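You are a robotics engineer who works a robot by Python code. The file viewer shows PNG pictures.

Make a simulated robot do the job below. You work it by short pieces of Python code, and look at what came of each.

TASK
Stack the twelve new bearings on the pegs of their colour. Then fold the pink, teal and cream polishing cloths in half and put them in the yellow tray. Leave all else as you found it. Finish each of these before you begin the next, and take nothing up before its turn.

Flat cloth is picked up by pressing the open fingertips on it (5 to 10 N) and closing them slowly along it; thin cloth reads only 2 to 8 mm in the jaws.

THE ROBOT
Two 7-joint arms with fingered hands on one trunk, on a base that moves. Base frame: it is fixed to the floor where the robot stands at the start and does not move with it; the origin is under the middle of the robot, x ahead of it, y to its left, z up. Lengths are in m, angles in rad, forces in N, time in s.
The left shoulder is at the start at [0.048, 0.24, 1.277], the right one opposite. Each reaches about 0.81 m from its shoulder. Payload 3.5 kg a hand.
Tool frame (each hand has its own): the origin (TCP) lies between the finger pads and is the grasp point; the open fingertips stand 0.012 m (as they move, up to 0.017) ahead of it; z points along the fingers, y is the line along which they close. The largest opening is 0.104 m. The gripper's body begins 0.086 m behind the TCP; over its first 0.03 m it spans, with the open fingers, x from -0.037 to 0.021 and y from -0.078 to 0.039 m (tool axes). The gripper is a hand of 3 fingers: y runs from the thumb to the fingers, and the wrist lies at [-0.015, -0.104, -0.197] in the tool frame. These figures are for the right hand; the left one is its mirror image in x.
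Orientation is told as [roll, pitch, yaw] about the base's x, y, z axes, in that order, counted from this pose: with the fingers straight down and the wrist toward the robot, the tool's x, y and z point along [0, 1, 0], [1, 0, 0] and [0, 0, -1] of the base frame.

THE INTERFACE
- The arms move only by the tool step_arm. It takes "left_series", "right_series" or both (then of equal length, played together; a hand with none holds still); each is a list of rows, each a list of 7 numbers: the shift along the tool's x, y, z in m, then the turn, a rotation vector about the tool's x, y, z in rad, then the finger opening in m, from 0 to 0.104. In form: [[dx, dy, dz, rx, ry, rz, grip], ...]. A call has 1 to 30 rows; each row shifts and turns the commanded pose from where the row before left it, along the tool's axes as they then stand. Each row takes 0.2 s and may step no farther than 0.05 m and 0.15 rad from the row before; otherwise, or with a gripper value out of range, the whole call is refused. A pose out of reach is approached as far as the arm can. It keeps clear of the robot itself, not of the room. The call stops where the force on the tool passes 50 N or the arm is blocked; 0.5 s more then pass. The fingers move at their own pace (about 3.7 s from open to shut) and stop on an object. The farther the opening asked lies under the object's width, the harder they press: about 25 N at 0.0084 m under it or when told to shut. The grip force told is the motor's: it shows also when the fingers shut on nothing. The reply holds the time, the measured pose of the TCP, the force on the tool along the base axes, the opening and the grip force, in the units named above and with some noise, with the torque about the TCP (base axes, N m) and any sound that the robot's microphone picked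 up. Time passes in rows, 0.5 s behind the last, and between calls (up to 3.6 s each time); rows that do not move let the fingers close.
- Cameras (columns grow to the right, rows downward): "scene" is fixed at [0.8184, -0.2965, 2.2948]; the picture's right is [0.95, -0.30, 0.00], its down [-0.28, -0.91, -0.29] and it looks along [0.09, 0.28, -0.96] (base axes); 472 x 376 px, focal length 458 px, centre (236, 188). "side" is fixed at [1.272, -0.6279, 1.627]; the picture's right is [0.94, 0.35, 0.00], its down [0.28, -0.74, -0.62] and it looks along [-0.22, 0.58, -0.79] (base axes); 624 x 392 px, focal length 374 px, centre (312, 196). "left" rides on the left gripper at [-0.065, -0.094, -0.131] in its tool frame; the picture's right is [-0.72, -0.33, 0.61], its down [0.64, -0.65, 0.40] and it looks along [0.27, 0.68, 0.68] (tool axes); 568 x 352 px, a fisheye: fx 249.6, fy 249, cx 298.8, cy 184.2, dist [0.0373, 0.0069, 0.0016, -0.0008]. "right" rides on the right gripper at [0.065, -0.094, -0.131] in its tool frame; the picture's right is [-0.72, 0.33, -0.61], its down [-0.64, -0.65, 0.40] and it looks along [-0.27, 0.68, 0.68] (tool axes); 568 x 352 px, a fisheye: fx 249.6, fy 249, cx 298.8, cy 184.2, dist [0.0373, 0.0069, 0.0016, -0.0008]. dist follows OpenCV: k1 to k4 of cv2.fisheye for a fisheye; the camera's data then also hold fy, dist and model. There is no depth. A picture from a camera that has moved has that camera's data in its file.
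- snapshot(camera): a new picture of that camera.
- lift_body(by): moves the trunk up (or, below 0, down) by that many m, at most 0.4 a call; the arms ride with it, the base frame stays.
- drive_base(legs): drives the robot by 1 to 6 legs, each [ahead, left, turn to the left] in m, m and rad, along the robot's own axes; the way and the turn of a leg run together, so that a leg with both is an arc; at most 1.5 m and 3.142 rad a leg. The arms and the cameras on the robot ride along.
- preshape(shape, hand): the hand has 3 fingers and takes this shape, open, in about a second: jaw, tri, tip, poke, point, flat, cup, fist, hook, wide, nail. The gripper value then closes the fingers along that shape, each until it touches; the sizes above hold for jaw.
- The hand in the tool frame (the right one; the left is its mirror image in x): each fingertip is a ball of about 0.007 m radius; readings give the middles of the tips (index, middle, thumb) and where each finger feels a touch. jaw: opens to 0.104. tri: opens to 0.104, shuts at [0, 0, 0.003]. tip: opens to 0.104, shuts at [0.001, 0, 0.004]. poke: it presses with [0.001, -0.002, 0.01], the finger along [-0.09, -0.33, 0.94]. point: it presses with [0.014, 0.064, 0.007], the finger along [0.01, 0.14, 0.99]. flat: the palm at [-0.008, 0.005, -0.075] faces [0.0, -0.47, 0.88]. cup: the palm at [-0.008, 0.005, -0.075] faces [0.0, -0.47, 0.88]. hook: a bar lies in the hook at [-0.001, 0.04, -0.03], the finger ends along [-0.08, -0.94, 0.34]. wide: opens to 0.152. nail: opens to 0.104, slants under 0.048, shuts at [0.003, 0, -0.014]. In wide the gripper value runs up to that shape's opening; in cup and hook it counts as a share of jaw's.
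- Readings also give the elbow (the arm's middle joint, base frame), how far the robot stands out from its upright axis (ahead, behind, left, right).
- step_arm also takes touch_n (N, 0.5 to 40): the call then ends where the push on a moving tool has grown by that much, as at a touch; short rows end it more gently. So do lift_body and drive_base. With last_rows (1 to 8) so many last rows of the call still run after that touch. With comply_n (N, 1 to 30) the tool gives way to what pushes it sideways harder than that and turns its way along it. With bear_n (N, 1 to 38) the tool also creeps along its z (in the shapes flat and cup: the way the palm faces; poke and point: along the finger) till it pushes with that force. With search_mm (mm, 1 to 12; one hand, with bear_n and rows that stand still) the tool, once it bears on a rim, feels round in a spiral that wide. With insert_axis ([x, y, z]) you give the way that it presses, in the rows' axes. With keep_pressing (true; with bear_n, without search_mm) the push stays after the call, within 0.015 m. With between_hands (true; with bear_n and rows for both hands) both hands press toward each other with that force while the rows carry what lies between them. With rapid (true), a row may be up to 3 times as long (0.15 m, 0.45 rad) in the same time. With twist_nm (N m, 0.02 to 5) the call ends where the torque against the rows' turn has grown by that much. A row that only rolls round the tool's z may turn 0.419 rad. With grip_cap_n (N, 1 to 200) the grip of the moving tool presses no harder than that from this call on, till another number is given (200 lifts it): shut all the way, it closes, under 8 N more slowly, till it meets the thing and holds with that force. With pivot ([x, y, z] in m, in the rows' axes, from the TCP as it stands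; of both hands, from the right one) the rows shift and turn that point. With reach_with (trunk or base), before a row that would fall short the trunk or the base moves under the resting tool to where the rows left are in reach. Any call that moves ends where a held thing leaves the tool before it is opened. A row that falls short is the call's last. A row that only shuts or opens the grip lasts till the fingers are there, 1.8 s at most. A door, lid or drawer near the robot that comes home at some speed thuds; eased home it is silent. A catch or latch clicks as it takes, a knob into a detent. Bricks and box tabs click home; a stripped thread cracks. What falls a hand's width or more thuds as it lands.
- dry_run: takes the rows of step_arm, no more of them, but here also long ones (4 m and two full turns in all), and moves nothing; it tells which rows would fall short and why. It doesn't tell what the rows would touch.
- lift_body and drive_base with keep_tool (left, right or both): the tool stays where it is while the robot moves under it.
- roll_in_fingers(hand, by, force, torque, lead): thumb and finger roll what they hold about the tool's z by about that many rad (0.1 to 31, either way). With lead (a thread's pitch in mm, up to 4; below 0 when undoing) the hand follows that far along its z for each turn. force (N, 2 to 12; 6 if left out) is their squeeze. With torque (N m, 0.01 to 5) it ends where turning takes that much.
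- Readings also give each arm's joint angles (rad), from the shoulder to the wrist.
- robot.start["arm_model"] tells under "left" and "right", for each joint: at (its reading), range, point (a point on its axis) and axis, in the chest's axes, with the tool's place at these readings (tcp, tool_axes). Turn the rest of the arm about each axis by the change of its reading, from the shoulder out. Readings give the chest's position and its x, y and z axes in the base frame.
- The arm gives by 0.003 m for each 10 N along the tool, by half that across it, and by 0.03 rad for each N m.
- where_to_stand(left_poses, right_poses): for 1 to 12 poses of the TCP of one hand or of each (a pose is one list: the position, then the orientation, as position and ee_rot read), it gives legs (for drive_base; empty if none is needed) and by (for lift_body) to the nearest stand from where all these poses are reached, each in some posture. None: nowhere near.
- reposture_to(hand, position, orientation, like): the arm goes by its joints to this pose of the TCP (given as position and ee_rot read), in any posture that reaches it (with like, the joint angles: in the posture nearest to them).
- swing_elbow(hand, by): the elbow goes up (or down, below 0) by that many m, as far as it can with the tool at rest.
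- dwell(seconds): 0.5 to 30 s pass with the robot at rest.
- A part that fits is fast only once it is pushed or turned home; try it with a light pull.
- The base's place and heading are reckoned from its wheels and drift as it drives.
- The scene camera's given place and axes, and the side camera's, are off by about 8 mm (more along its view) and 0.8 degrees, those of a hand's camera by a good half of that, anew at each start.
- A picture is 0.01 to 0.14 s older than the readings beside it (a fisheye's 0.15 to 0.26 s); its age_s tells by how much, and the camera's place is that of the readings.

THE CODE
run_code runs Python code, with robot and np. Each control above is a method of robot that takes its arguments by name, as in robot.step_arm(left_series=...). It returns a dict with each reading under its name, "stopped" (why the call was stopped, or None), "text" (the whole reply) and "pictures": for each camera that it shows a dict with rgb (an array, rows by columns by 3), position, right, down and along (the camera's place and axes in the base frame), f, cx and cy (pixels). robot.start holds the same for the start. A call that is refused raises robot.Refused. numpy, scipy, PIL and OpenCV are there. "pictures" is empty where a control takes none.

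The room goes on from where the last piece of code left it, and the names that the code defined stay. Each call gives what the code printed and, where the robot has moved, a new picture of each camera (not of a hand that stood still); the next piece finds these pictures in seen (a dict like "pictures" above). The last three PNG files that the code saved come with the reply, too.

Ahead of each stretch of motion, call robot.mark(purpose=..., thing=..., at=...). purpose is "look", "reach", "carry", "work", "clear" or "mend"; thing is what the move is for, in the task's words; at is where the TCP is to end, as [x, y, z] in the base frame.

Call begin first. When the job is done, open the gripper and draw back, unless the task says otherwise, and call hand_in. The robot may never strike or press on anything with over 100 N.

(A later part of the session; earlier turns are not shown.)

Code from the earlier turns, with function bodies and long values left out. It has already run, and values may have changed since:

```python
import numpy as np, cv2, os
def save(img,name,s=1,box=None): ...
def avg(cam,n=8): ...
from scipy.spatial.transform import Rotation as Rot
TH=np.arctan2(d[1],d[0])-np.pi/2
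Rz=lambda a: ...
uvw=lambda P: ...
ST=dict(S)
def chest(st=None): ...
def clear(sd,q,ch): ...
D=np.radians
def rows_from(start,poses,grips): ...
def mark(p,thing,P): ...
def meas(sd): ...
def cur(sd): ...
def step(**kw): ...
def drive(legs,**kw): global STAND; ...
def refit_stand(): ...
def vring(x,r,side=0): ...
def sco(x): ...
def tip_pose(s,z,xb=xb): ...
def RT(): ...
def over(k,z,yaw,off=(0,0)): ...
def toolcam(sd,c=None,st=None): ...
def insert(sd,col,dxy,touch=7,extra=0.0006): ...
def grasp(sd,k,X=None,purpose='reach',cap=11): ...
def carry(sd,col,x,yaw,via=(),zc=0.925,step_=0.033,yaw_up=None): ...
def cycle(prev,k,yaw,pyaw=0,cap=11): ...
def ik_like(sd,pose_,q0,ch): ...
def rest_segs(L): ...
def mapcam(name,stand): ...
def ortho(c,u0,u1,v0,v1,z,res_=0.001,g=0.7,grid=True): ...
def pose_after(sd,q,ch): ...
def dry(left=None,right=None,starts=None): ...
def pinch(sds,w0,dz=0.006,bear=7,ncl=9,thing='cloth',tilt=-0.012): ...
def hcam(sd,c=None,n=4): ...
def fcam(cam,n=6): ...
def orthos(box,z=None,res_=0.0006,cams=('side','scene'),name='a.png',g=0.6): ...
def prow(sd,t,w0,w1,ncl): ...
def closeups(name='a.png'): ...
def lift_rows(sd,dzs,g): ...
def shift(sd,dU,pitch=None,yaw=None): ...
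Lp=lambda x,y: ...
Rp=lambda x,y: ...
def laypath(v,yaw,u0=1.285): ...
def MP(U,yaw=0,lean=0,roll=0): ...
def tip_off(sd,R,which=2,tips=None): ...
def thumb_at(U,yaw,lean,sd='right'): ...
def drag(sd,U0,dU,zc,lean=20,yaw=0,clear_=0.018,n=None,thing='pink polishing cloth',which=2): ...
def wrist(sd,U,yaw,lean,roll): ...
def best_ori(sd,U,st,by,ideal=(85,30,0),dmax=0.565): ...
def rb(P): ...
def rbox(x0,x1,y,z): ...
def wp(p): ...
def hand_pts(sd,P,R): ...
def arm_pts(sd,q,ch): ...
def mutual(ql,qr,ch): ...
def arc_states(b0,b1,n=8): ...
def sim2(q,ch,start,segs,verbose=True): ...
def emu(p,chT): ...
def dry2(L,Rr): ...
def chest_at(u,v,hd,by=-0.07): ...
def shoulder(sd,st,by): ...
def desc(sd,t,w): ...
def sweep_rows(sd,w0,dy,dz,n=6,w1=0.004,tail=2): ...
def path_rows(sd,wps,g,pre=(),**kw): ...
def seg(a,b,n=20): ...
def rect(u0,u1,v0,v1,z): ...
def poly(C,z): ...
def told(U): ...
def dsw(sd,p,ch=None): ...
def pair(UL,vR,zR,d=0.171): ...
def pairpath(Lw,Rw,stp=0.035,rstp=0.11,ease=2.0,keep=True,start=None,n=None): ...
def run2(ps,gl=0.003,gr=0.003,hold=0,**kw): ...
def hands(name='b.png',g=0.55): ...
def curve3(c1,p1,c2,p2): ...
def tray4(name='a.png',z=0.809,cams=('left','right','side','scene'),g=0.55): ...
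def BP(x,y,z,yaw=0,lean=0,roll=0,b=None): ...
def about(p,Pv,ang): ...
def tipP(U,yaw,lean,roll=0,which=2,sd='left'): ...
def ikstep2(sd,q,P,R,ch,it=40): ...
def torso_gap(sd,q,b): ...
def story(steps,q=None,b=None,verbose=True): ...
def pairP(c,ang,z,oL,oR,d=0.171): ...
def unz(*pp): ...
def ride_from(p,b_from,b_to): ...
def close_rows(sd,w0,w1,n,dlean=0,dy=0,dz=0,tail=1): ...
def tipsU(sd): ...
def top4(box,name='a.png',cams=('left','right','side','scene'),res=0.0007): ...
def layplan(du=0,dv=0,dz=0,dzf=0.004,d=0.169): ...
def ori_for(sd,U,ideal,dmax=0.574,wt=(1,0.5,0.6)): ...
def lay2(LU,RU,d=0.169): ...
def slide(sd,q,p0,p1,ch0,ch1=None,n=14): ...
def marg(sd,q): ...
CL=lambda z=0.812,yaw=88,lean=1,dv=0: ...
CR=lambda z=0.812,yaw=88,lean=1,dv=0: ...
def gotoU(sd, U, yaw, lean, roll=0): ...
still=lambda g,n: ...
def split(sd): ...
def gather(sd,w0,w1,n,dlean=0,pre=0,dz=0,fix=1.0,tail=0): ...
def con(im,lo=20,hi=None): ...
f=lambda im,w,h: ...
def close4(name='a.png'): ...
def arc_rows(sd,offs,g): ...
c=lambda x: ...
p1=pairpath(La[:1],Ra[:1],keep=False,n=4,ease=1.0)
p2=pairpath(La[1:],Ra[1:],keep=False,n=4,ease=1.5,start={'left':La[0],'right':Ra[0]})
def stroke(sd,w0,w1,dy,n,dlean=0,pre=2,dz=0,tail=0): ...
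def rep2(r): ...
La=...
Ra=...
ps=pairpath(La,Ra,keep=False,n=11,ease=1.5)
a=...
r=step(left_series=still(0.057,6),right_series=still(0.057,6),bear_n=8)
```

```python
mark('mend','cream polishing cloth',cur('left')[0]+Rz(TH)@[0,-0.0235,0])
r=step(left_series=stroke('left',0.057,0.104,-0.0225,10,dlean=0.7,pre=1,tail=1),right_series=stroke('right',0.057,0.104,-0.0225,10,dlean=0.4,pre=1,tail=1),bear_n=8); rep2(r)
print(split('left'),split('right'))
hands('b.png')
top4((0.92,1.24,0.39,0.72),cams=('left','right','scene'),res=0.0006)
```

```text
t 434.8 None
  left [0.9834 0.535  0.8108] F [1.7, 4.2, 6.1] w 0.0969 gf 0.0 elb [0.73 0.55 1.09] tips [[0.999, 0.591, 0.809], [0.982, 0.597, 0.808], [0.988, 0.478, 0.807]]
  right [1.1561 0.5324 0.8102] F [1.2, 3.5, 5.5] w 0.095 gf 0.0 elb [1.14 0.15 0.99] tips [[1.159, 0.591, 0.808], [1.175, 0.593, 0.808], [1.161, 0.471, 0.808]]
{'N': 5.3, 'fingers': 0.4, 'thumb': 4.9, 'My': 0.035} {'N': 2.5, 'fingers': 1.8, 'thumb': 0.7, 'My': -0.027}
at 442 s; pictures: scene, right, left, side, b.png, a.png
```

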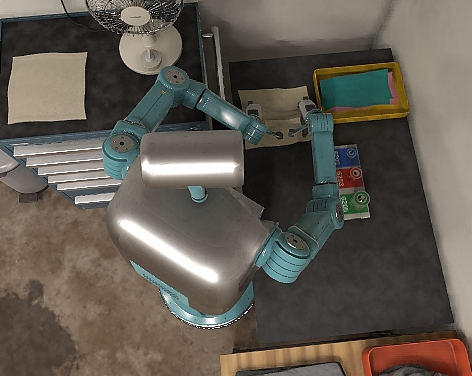

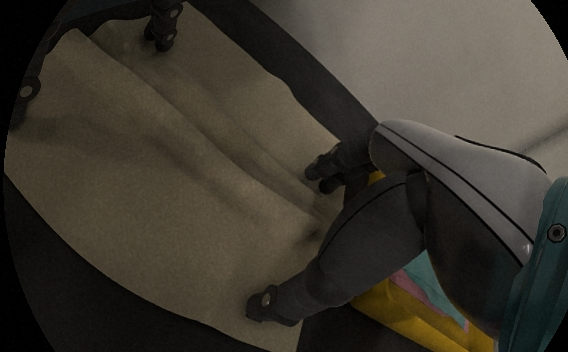

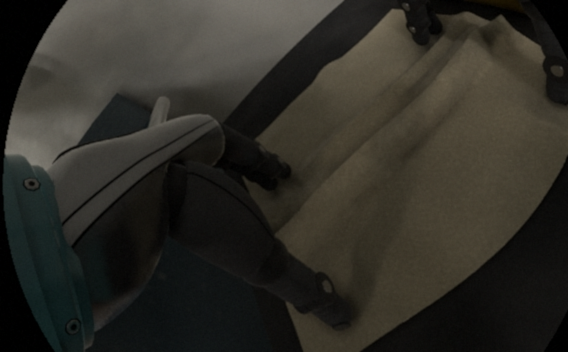

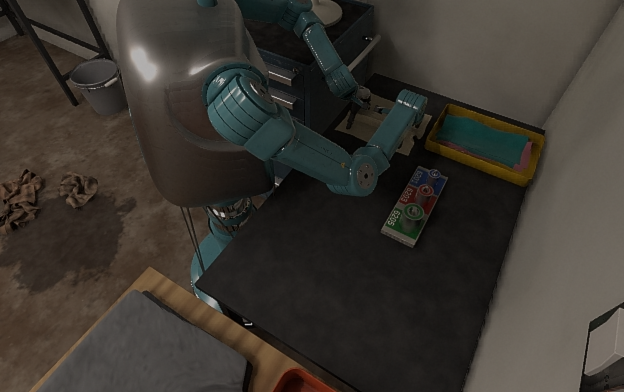

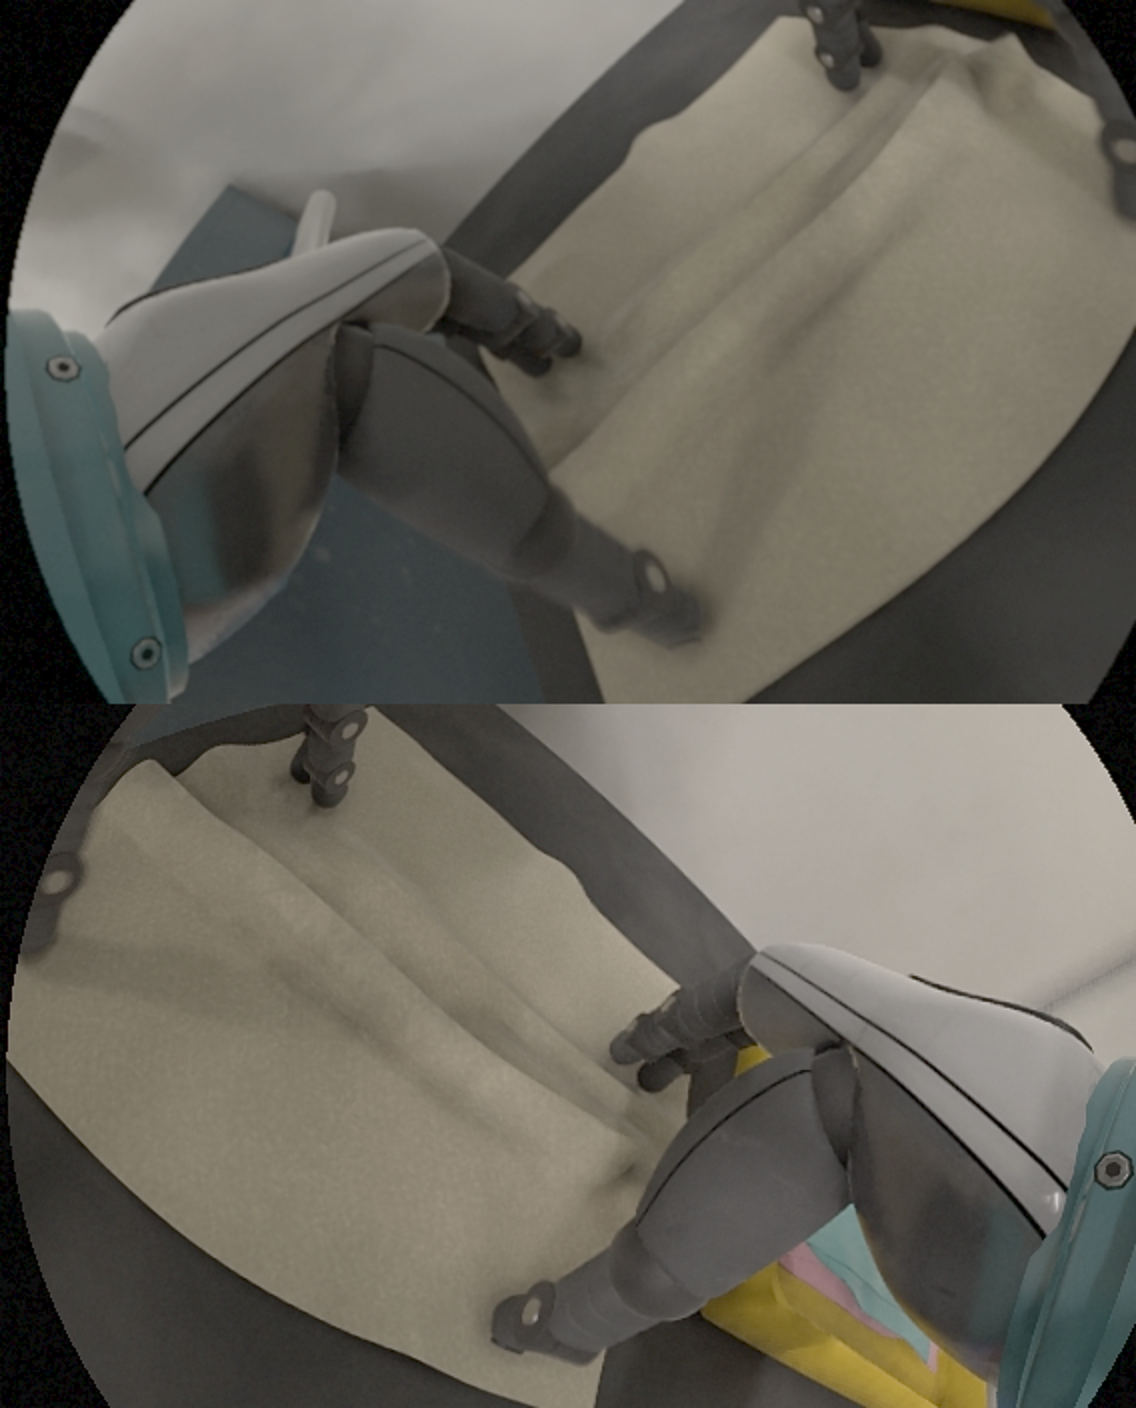

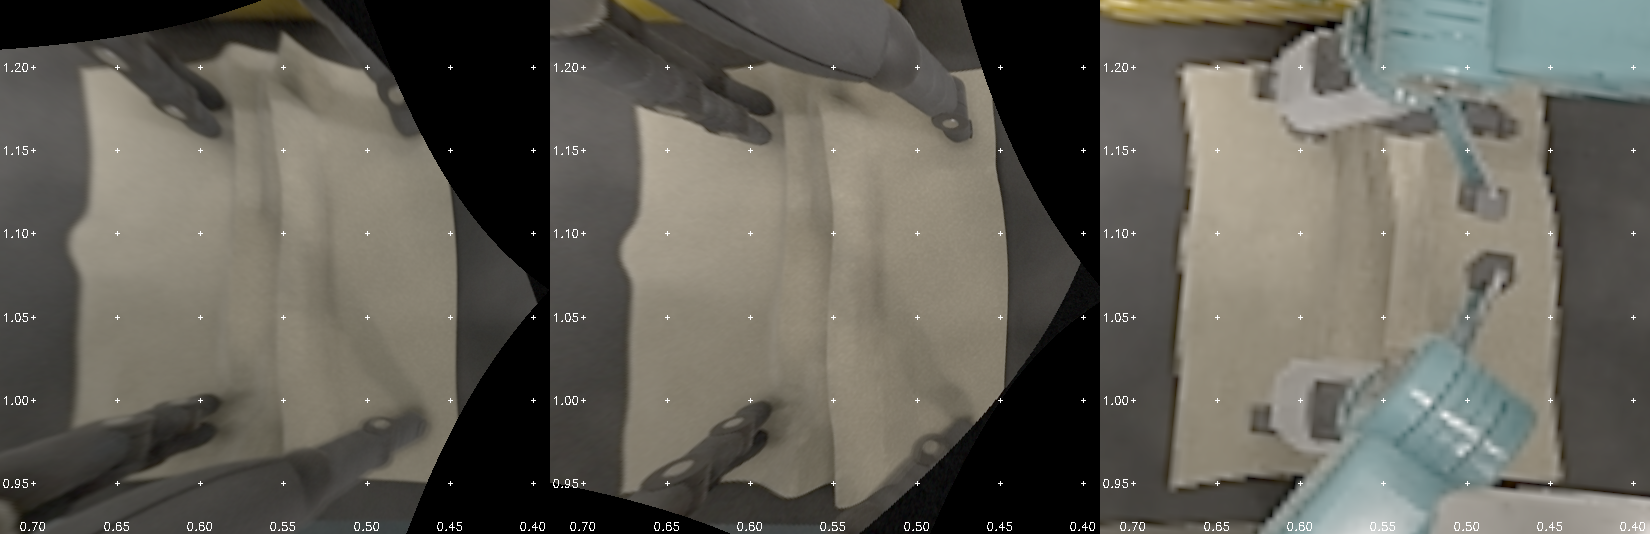

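```python
La=[gotoU('left',[0.990,0.536,0.828],87.6,0.6),gotoU('left',[0.991,0.5595,0.834],87.6,0.4)]
Ra=[gotoU('right',[1.163,0.533,0.828],88.6,0.0),gotoU('right',[1.164,0.558,0.834],88.6,-0.1)]
mark('reach','cream polishing cloth',La[-1][0])
p1=pairpath(La[:1],Ra[:1],keep=False,n=2,ease=1.0); p2=pairpath(La[1:],Ra[1:],keep=False,n=11,ease=1.5,start={'left':La[0],'right':Ra[0]})
a={sd+'_series':rows_from(cur(sd),p1[sd]+p2[sd],[0.104]*2+[g]*11) for sd,g in(('left',0.033),('right',0.031))}
r=step(**a); rep2(r)
hands('b.png')
top4((0.92,1.24,0.39,0.72),cams=('left','right','scene'),res=0.0006)
S=avg('side',16)['f32']; save(con(S[80:180,330:450],5),'c.png',s=7)
```

```text
t 446.5 None
  left [0.9837 0.5575 0.8301] F [-0.1, 0.2, 0.5] w 0.0342 gf 0.1 elb [0.72 0.56 1.1 ] tips [[0.997, 0.58, 0.827], [0.98, 0.581, 0.827], [0.99, 0.533, 0.827]]
  right [1.1573 0.5557 0.8301] F [0.3, -0.2, 0.5] w 0.0319 gf 0.1 elb [1.14 0.17 1.01] tips [[1.158, 0.578, 0.826], [1.176, 0.578, 0.826], [1.163, 0.532, 0.827]]
at 447 s; pictures: scene, right, left, side, b.png, a.png, c.png
```

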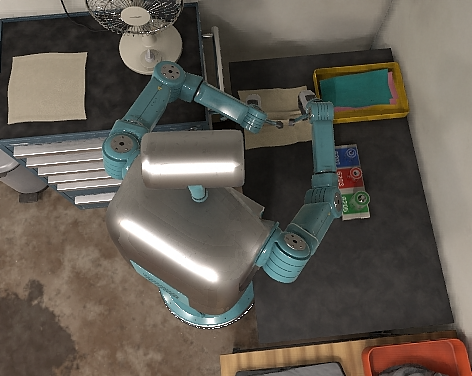

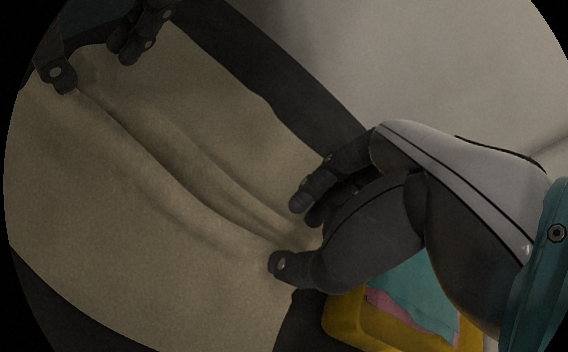

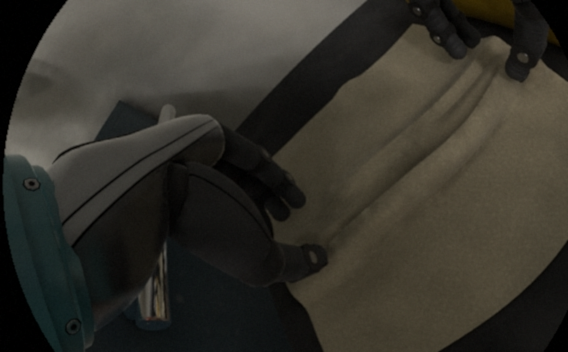

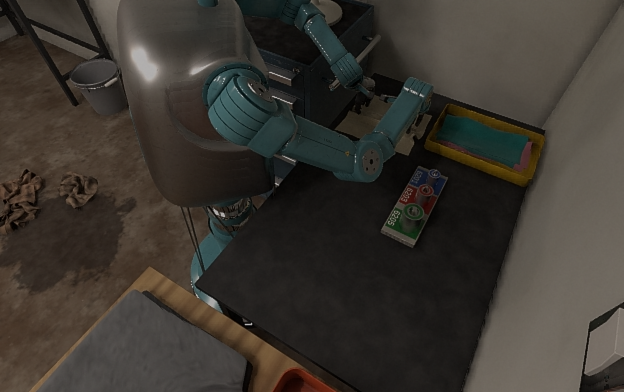

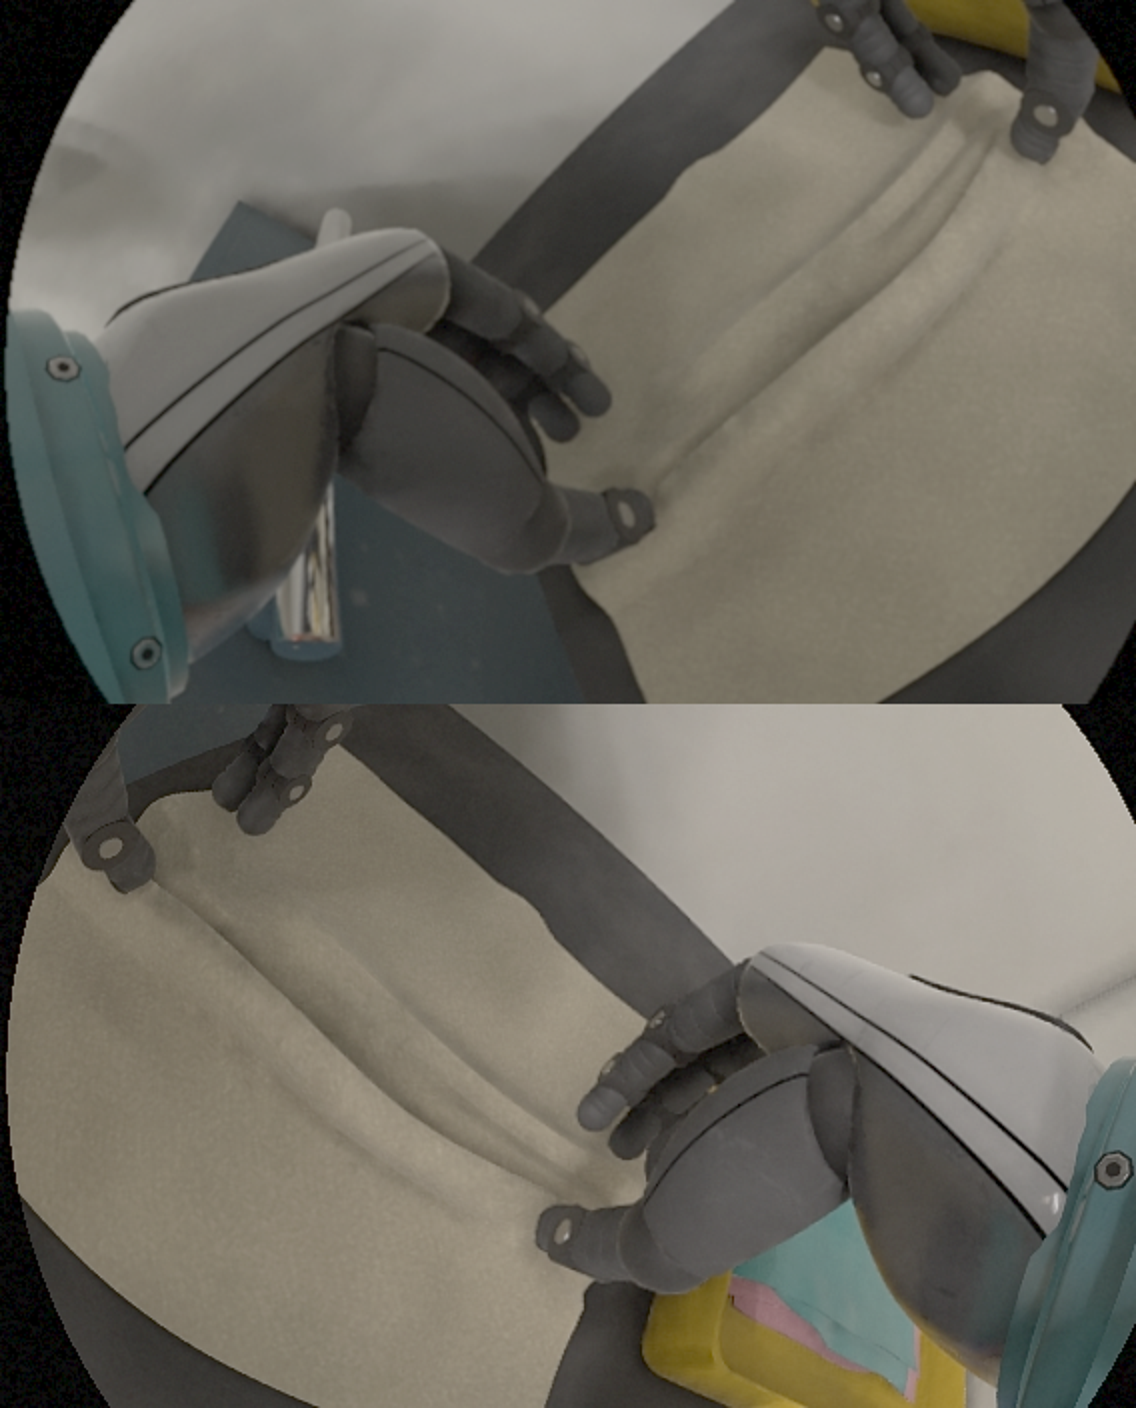

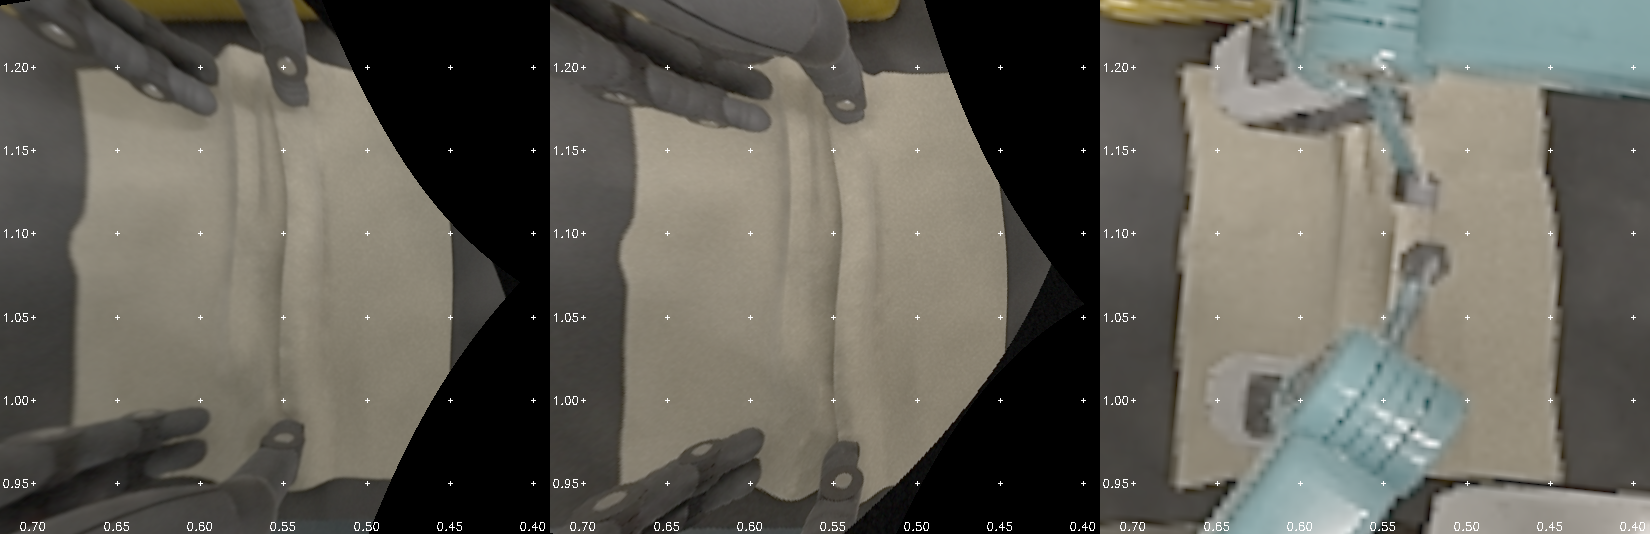

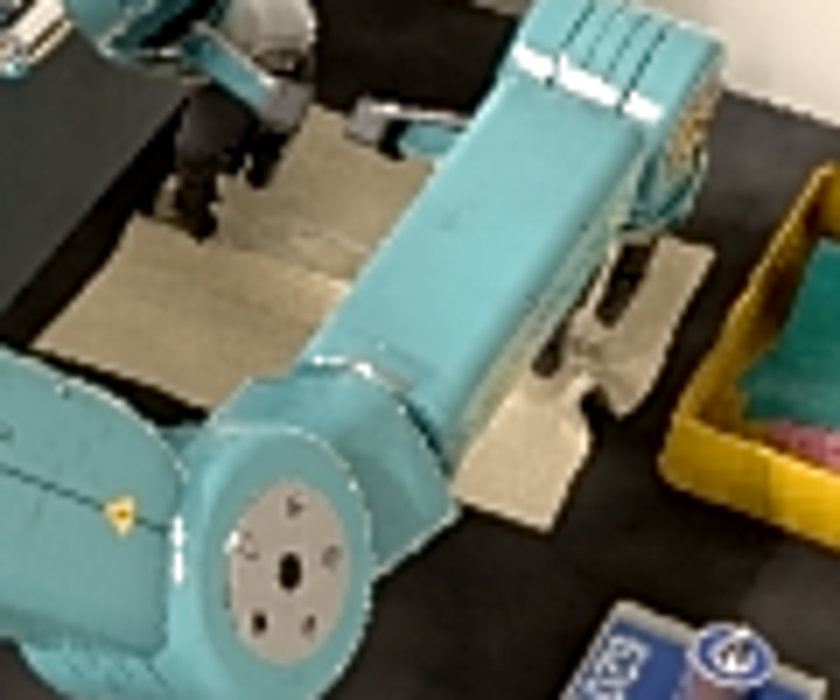

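```python
La=[gotoU('left',[0.991,0.5595,0.8145],87.6,0.5)]; Ra=[gotoU('right',[1.164,0.5575,0.8145],88.6,0.0)]
mark('work','cream polishing cloth',La[-1][0])
ps=pairpath(La,Ra,keep=False,n=3,ease=1.0)
r=step(left_series=rows_from(cur('left'),ps['left'],[0.033]*3),right_series=rows_from(cur('right'),ps['right'],[0.031]*3)); rep2(r)
T0={sd:(np.array(ST[sd+'_force']),np.array(ST[sd+'_wrist_torque'])) for sd in('left','right')}
r=step(left_series=still(0.033,6),right_series=still(0.031,6),bear_n=7); rep2(r)
print(split('left'),split('right'))
close4('c.png')
top4((0.92,1.24,0.39,0.72),cams=('left','right','scene'),res=0.0006)
```

```text
t 447.5 None
  left [0.9837 0.5603 0.8148] F [0.2, 0.4, 0.4] w 0.0346 gf 0.0 elb [0.72 0.56 1.09] tips [[0.997, 0.583, 0.811], [0.98, 0.584, 0.812], [0.99, 0.536, 0.812]]
  right [1.1571 0.558  0.814 ] F [0.6, -0.1, 0.9] w 0.0319 gf 0.0 elb [1.14 0.18 1.01] tips [[1.158, 0.581, 0.81], [1.176, 0.58, 0.81], [1.163, 0.534, 0.811]]
t 449.4 None
  left [0.9845 0.5609 0.8121] F [-0.1, 2.3, 5.9] w 0.0289 gf 0.7 elb [0.72 0.56 1.09] tips [[0.998, 0.581, 0.809], [0.981, 0.581, 0.809], [0.991, 0.54, 0.81]]
  right [1.1573 0.5588 0.8124] F [0.8, -1.8, 8.0] w 0.0323 gf 0.0 elb [1.13 0.18 1.01] tips [[1.159, 0.58, 0.809], [1.175, 0.581, 0.808], [1.163, 0.534, 0.809]]
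{'N': 5.5, 'fingers': 5.0, 'thumb': 0.5, 'My': -0.046} {'N': 7.1, 'fingers': 2.4, 'thumb': 4.7, 'My': -0.017}
at 449 s; pictures: scene, right, left, side, c.png, a.png
```

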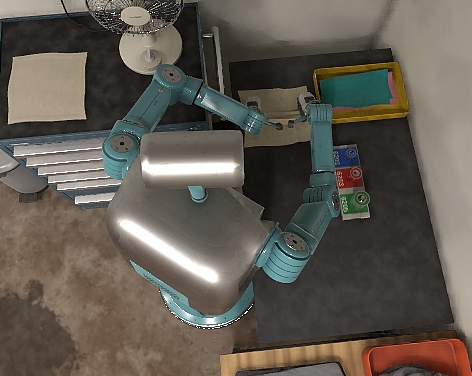

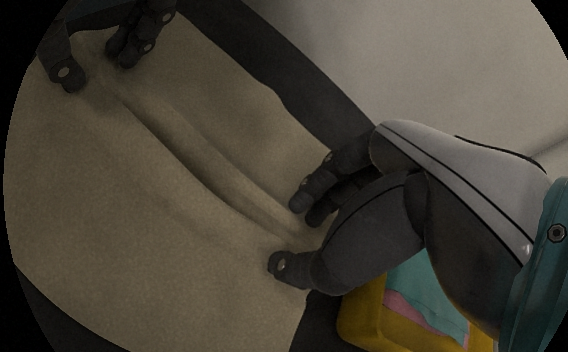

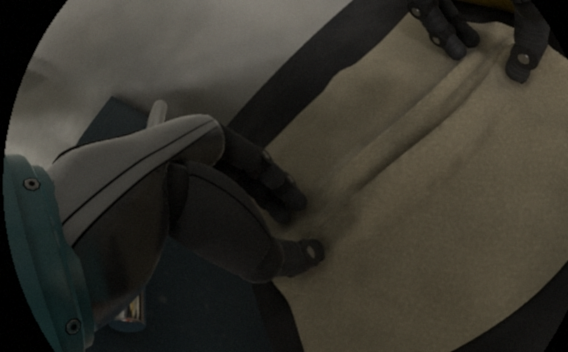

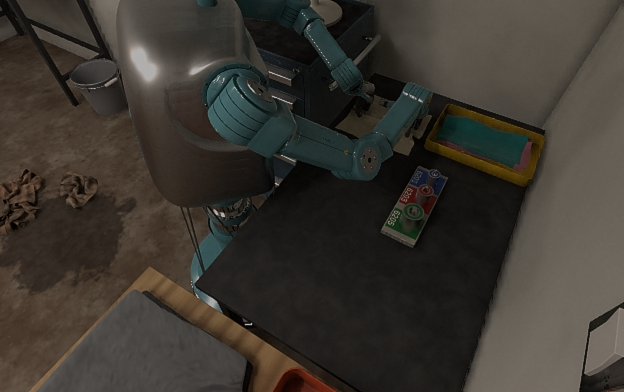

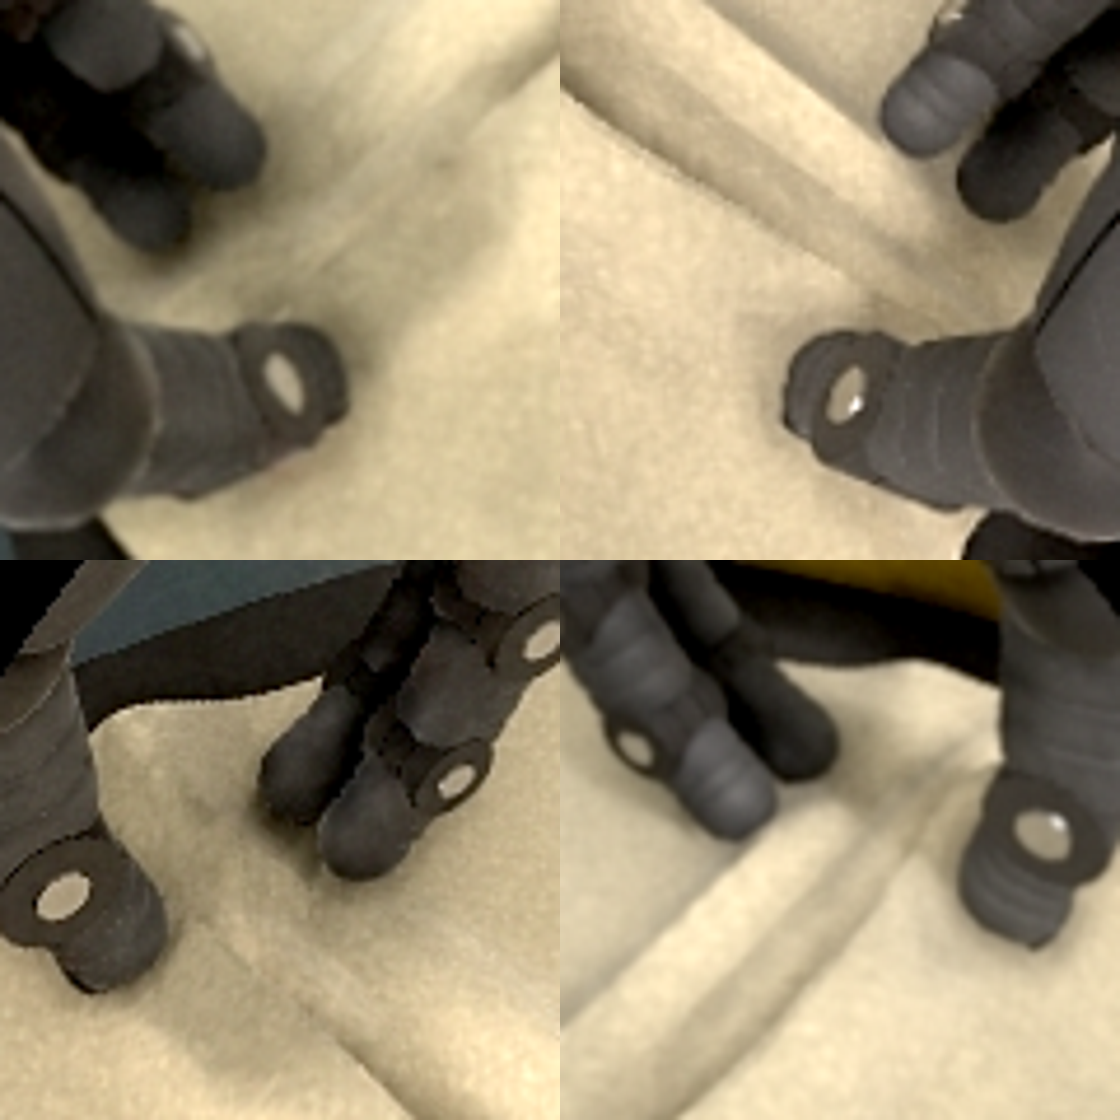

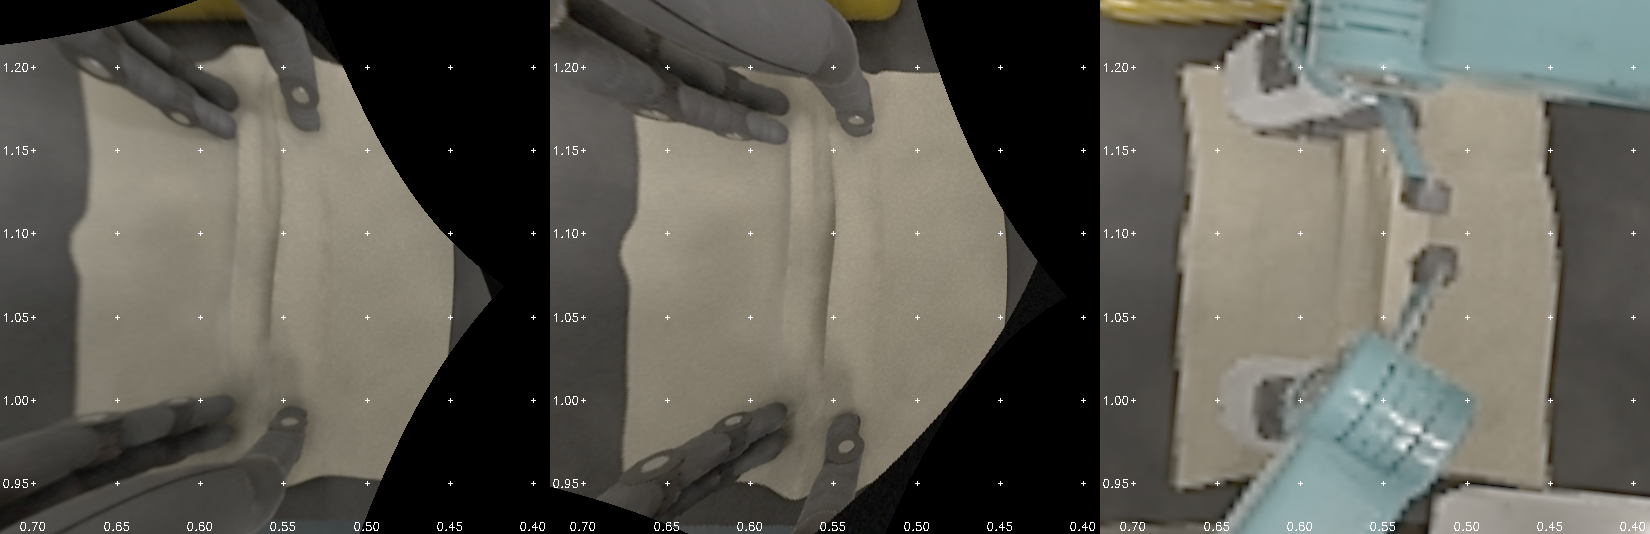

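```python
r=step(left_series=gather('left',0.033,0.003,9,dlean=0.9,pre=0,fix=0.0,tail=2),right_series=gather('right',0.031,0.003,9,dlean=0.0,fix=0.0,tail=2),bear_n=7,grip_cap_n=8); rep2(r)
print(split('left'),split('right'))
close4('c.png'); hands('b.png')
top4((0.92,1.24,0.39,0.72),cams=('left','right','scene'),res=0.0006)
```

```text
t 453.3 None
  left [0.9848 0.5577 0.8111] F [-0.5, -3.6, 7.1] w 0.0106 gf 7.9 elb [0.72 0.55 1.09] tips [[0.998, 0.564, 0.809], [0.981, 0.568, 0.809], [0.991, 0.549, 0.809]]
  right [1.1582 0.5601 0.8124] F [2.1, 1.3, 7.7] w 0.0072 gf 8.3 elb [1.13 0.18 1.01] tips [[1.159, 0.569, 0.808], [1.177, 0.569, 0.809], [1.163, 0.553, 0.81]]
{'N': 6.8, 'fingers': -1.2, 'thumb': 8.0, 'My': 0.014} {'N': 6.8, 'fingers': 10.1, 'thumb': -3.3, 'My': 0.019}
at 453 s; pictures: scene, right, left, side, c.png, b.png, a.png
```

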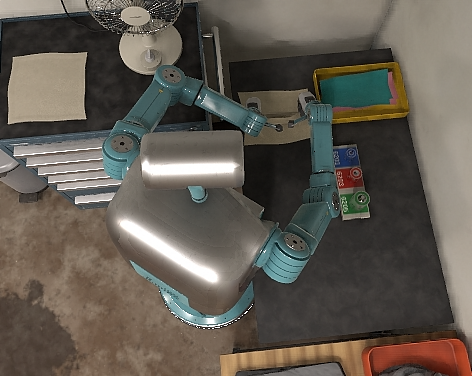

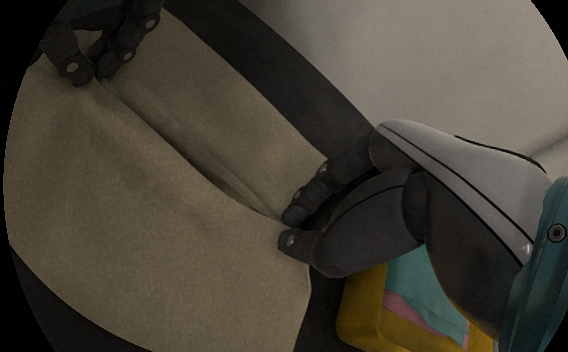

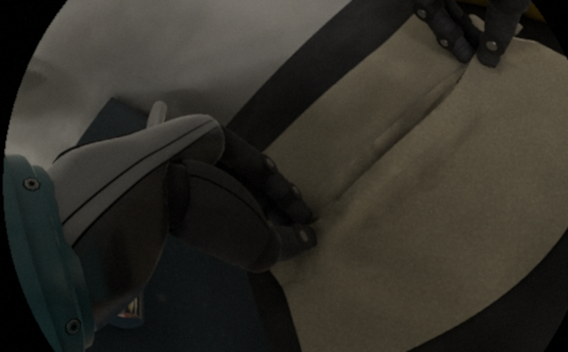

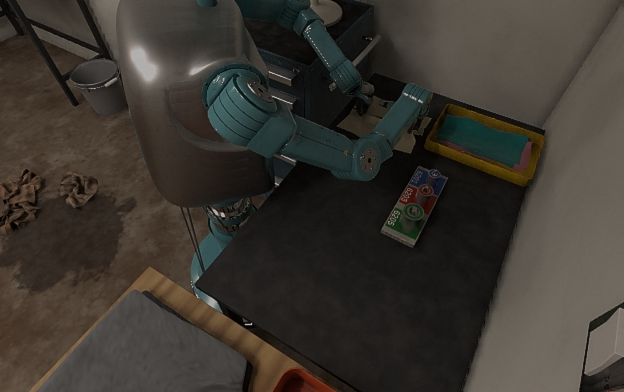

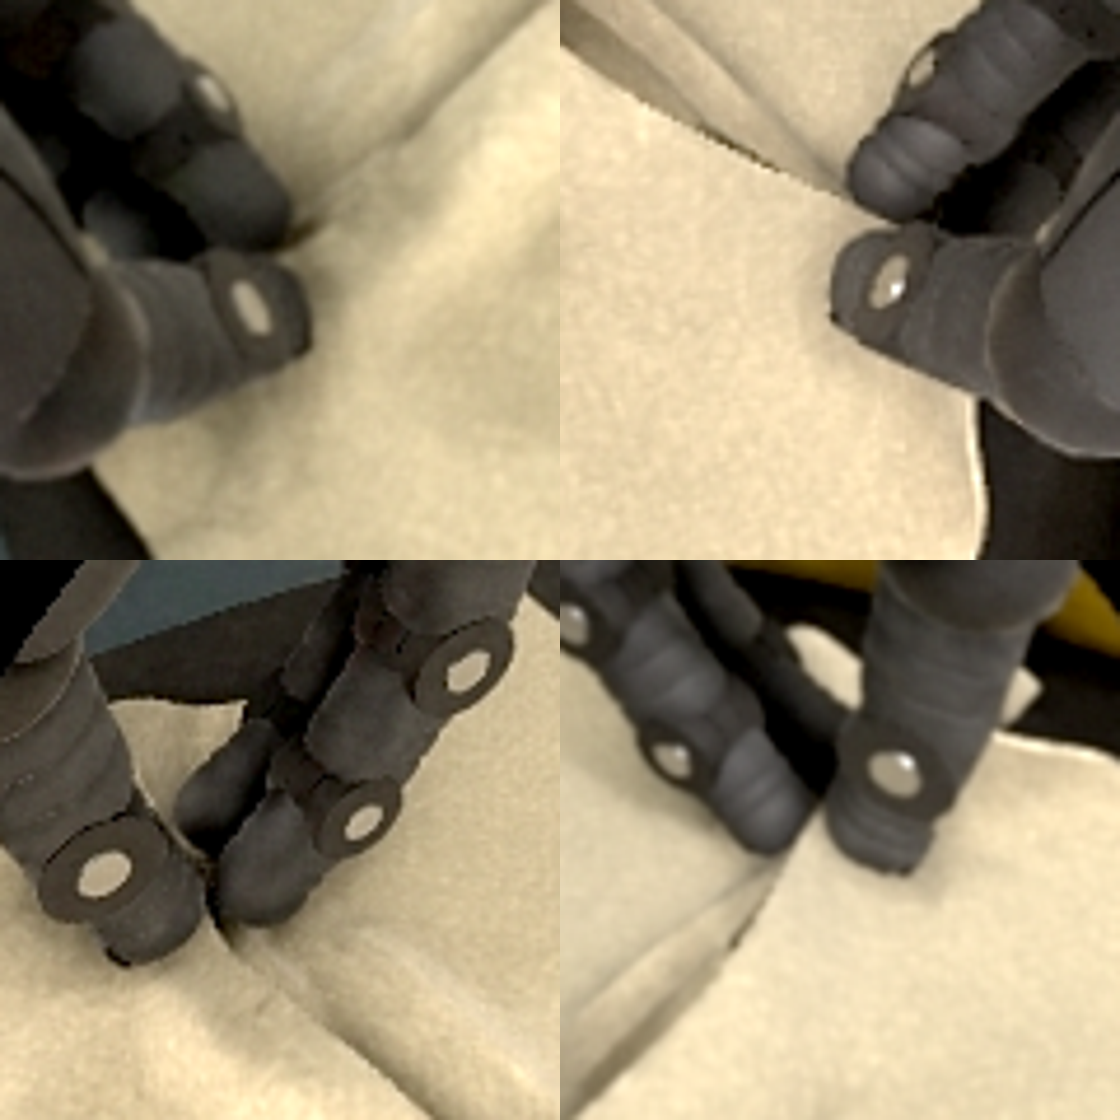

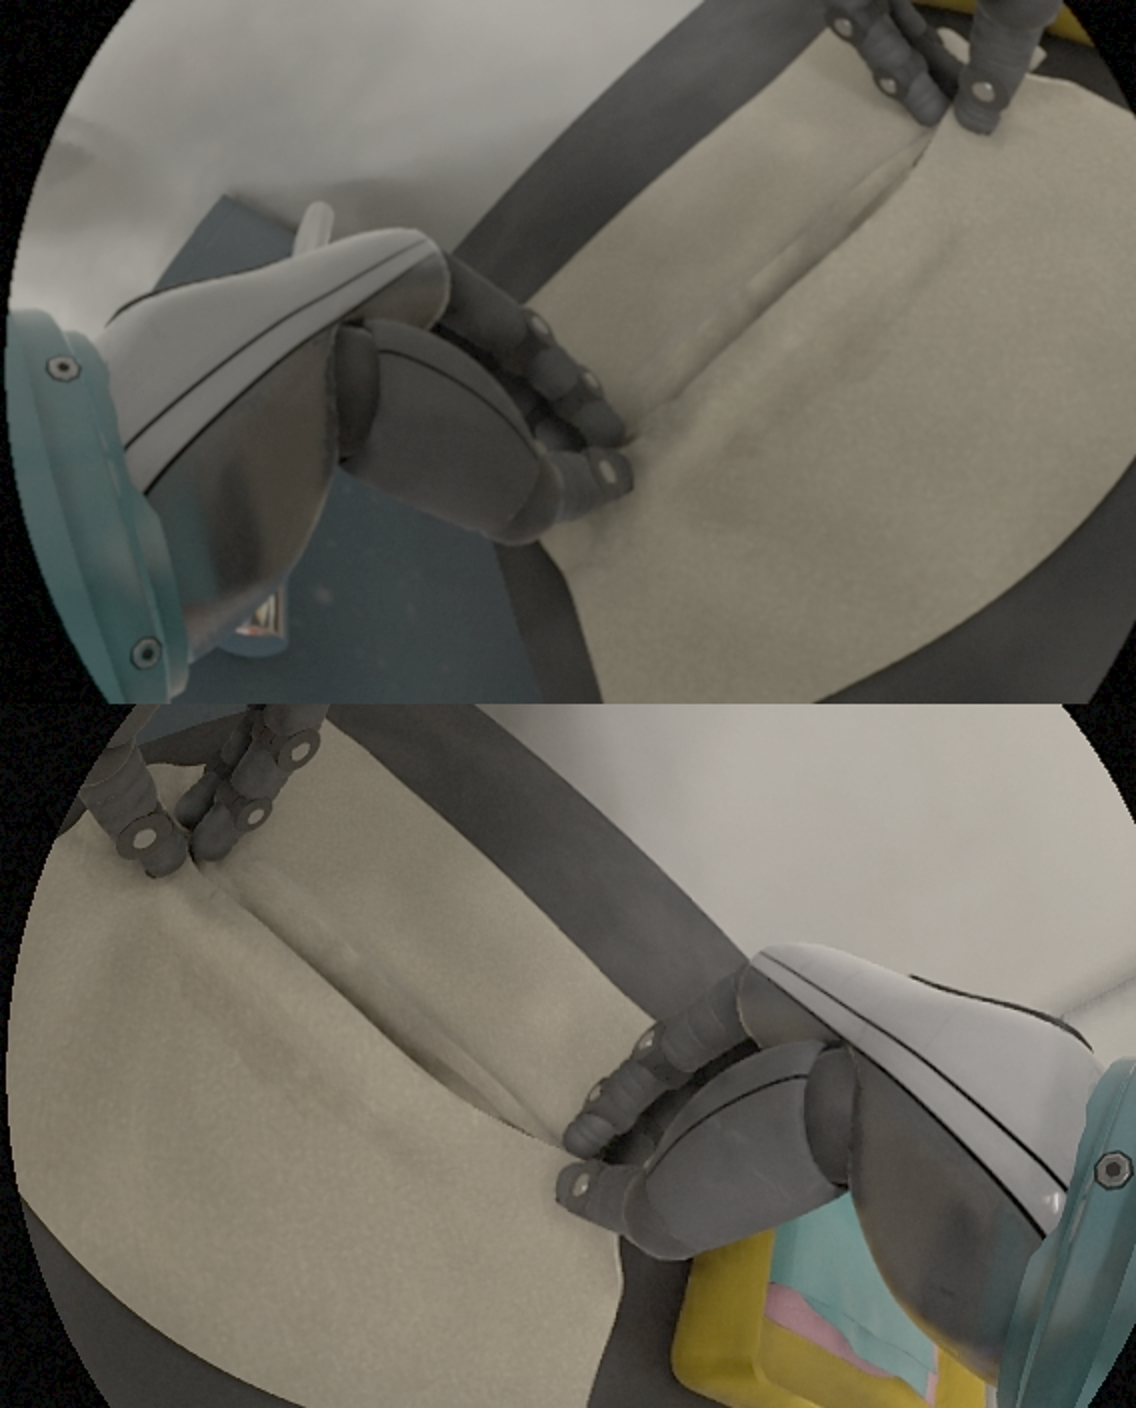

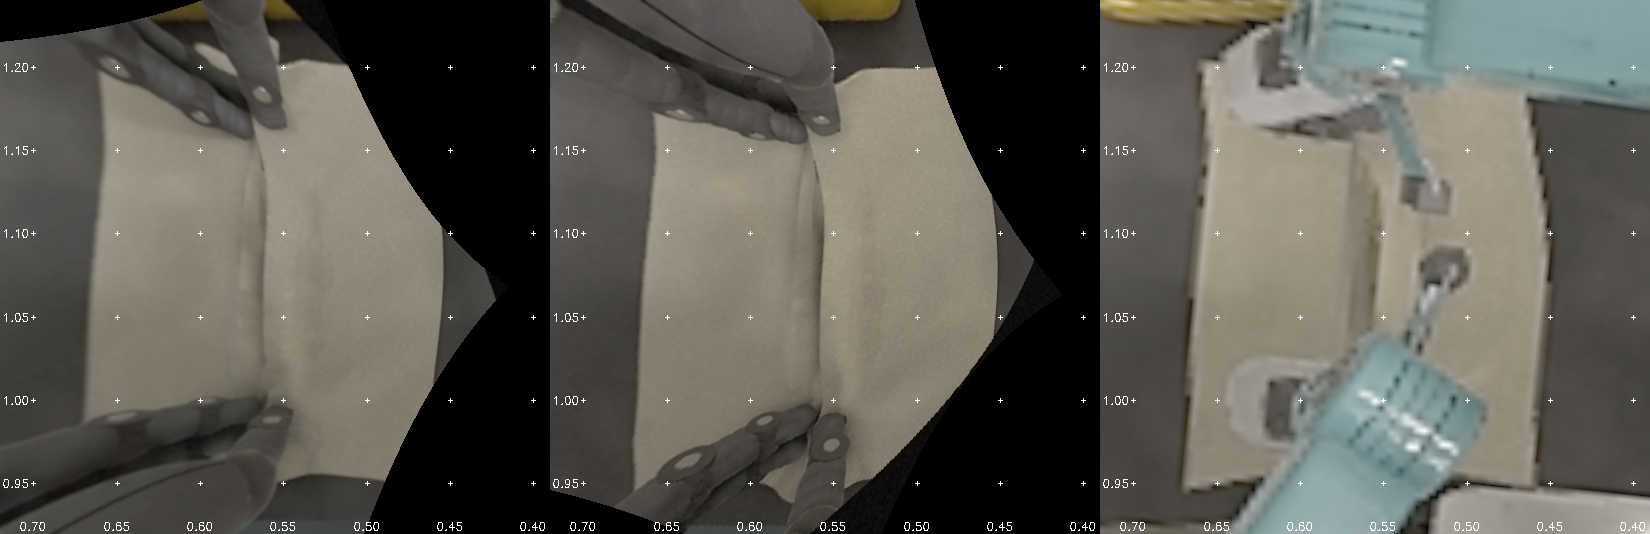

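```python
offs=[(0,0.003),(0,0.008),(0,0.014),(0,0.020),(0,0.026),(0,0.031),(0,0.034)]
mark('carry','cream polishing cloth',cur('left')[0]+[0,0,0.034])
r=step(left_series=arc_rows('left',offs,0.003),right_series=arc_rows('right',offs,0.003)); rep2(r)
close4('c.png'); hands('b.png')
top4((0.92,1.24,0.39,0.72),cams=('left','right','scene'),res=0.0006)
```

```text
t 455.3 None
  left [0.984  0.5608 0.8425] F [0.4, 0.1, 0.0] w 0.0084 gf 8.4 elb [0.72 0.56 1.1 ] tips [[0.997, 0.567, 0.84], [0.98, 0.57, 0.841], [0.991, 0.555, 0.841]]
  right [1.1579 0.5577 0.8409] F [-0.1, -0.1, 0.4] w 0.0042 gf 4.1 elb [1.14 0.18 1.01] tips [[1.159, 0.565, 0.836], [1.176, 0.565, 0.837], [1.164, 0.551, 0.839]]
at 456 s; pictures: scene, right, left, side, c.png, b.png, a.png
```

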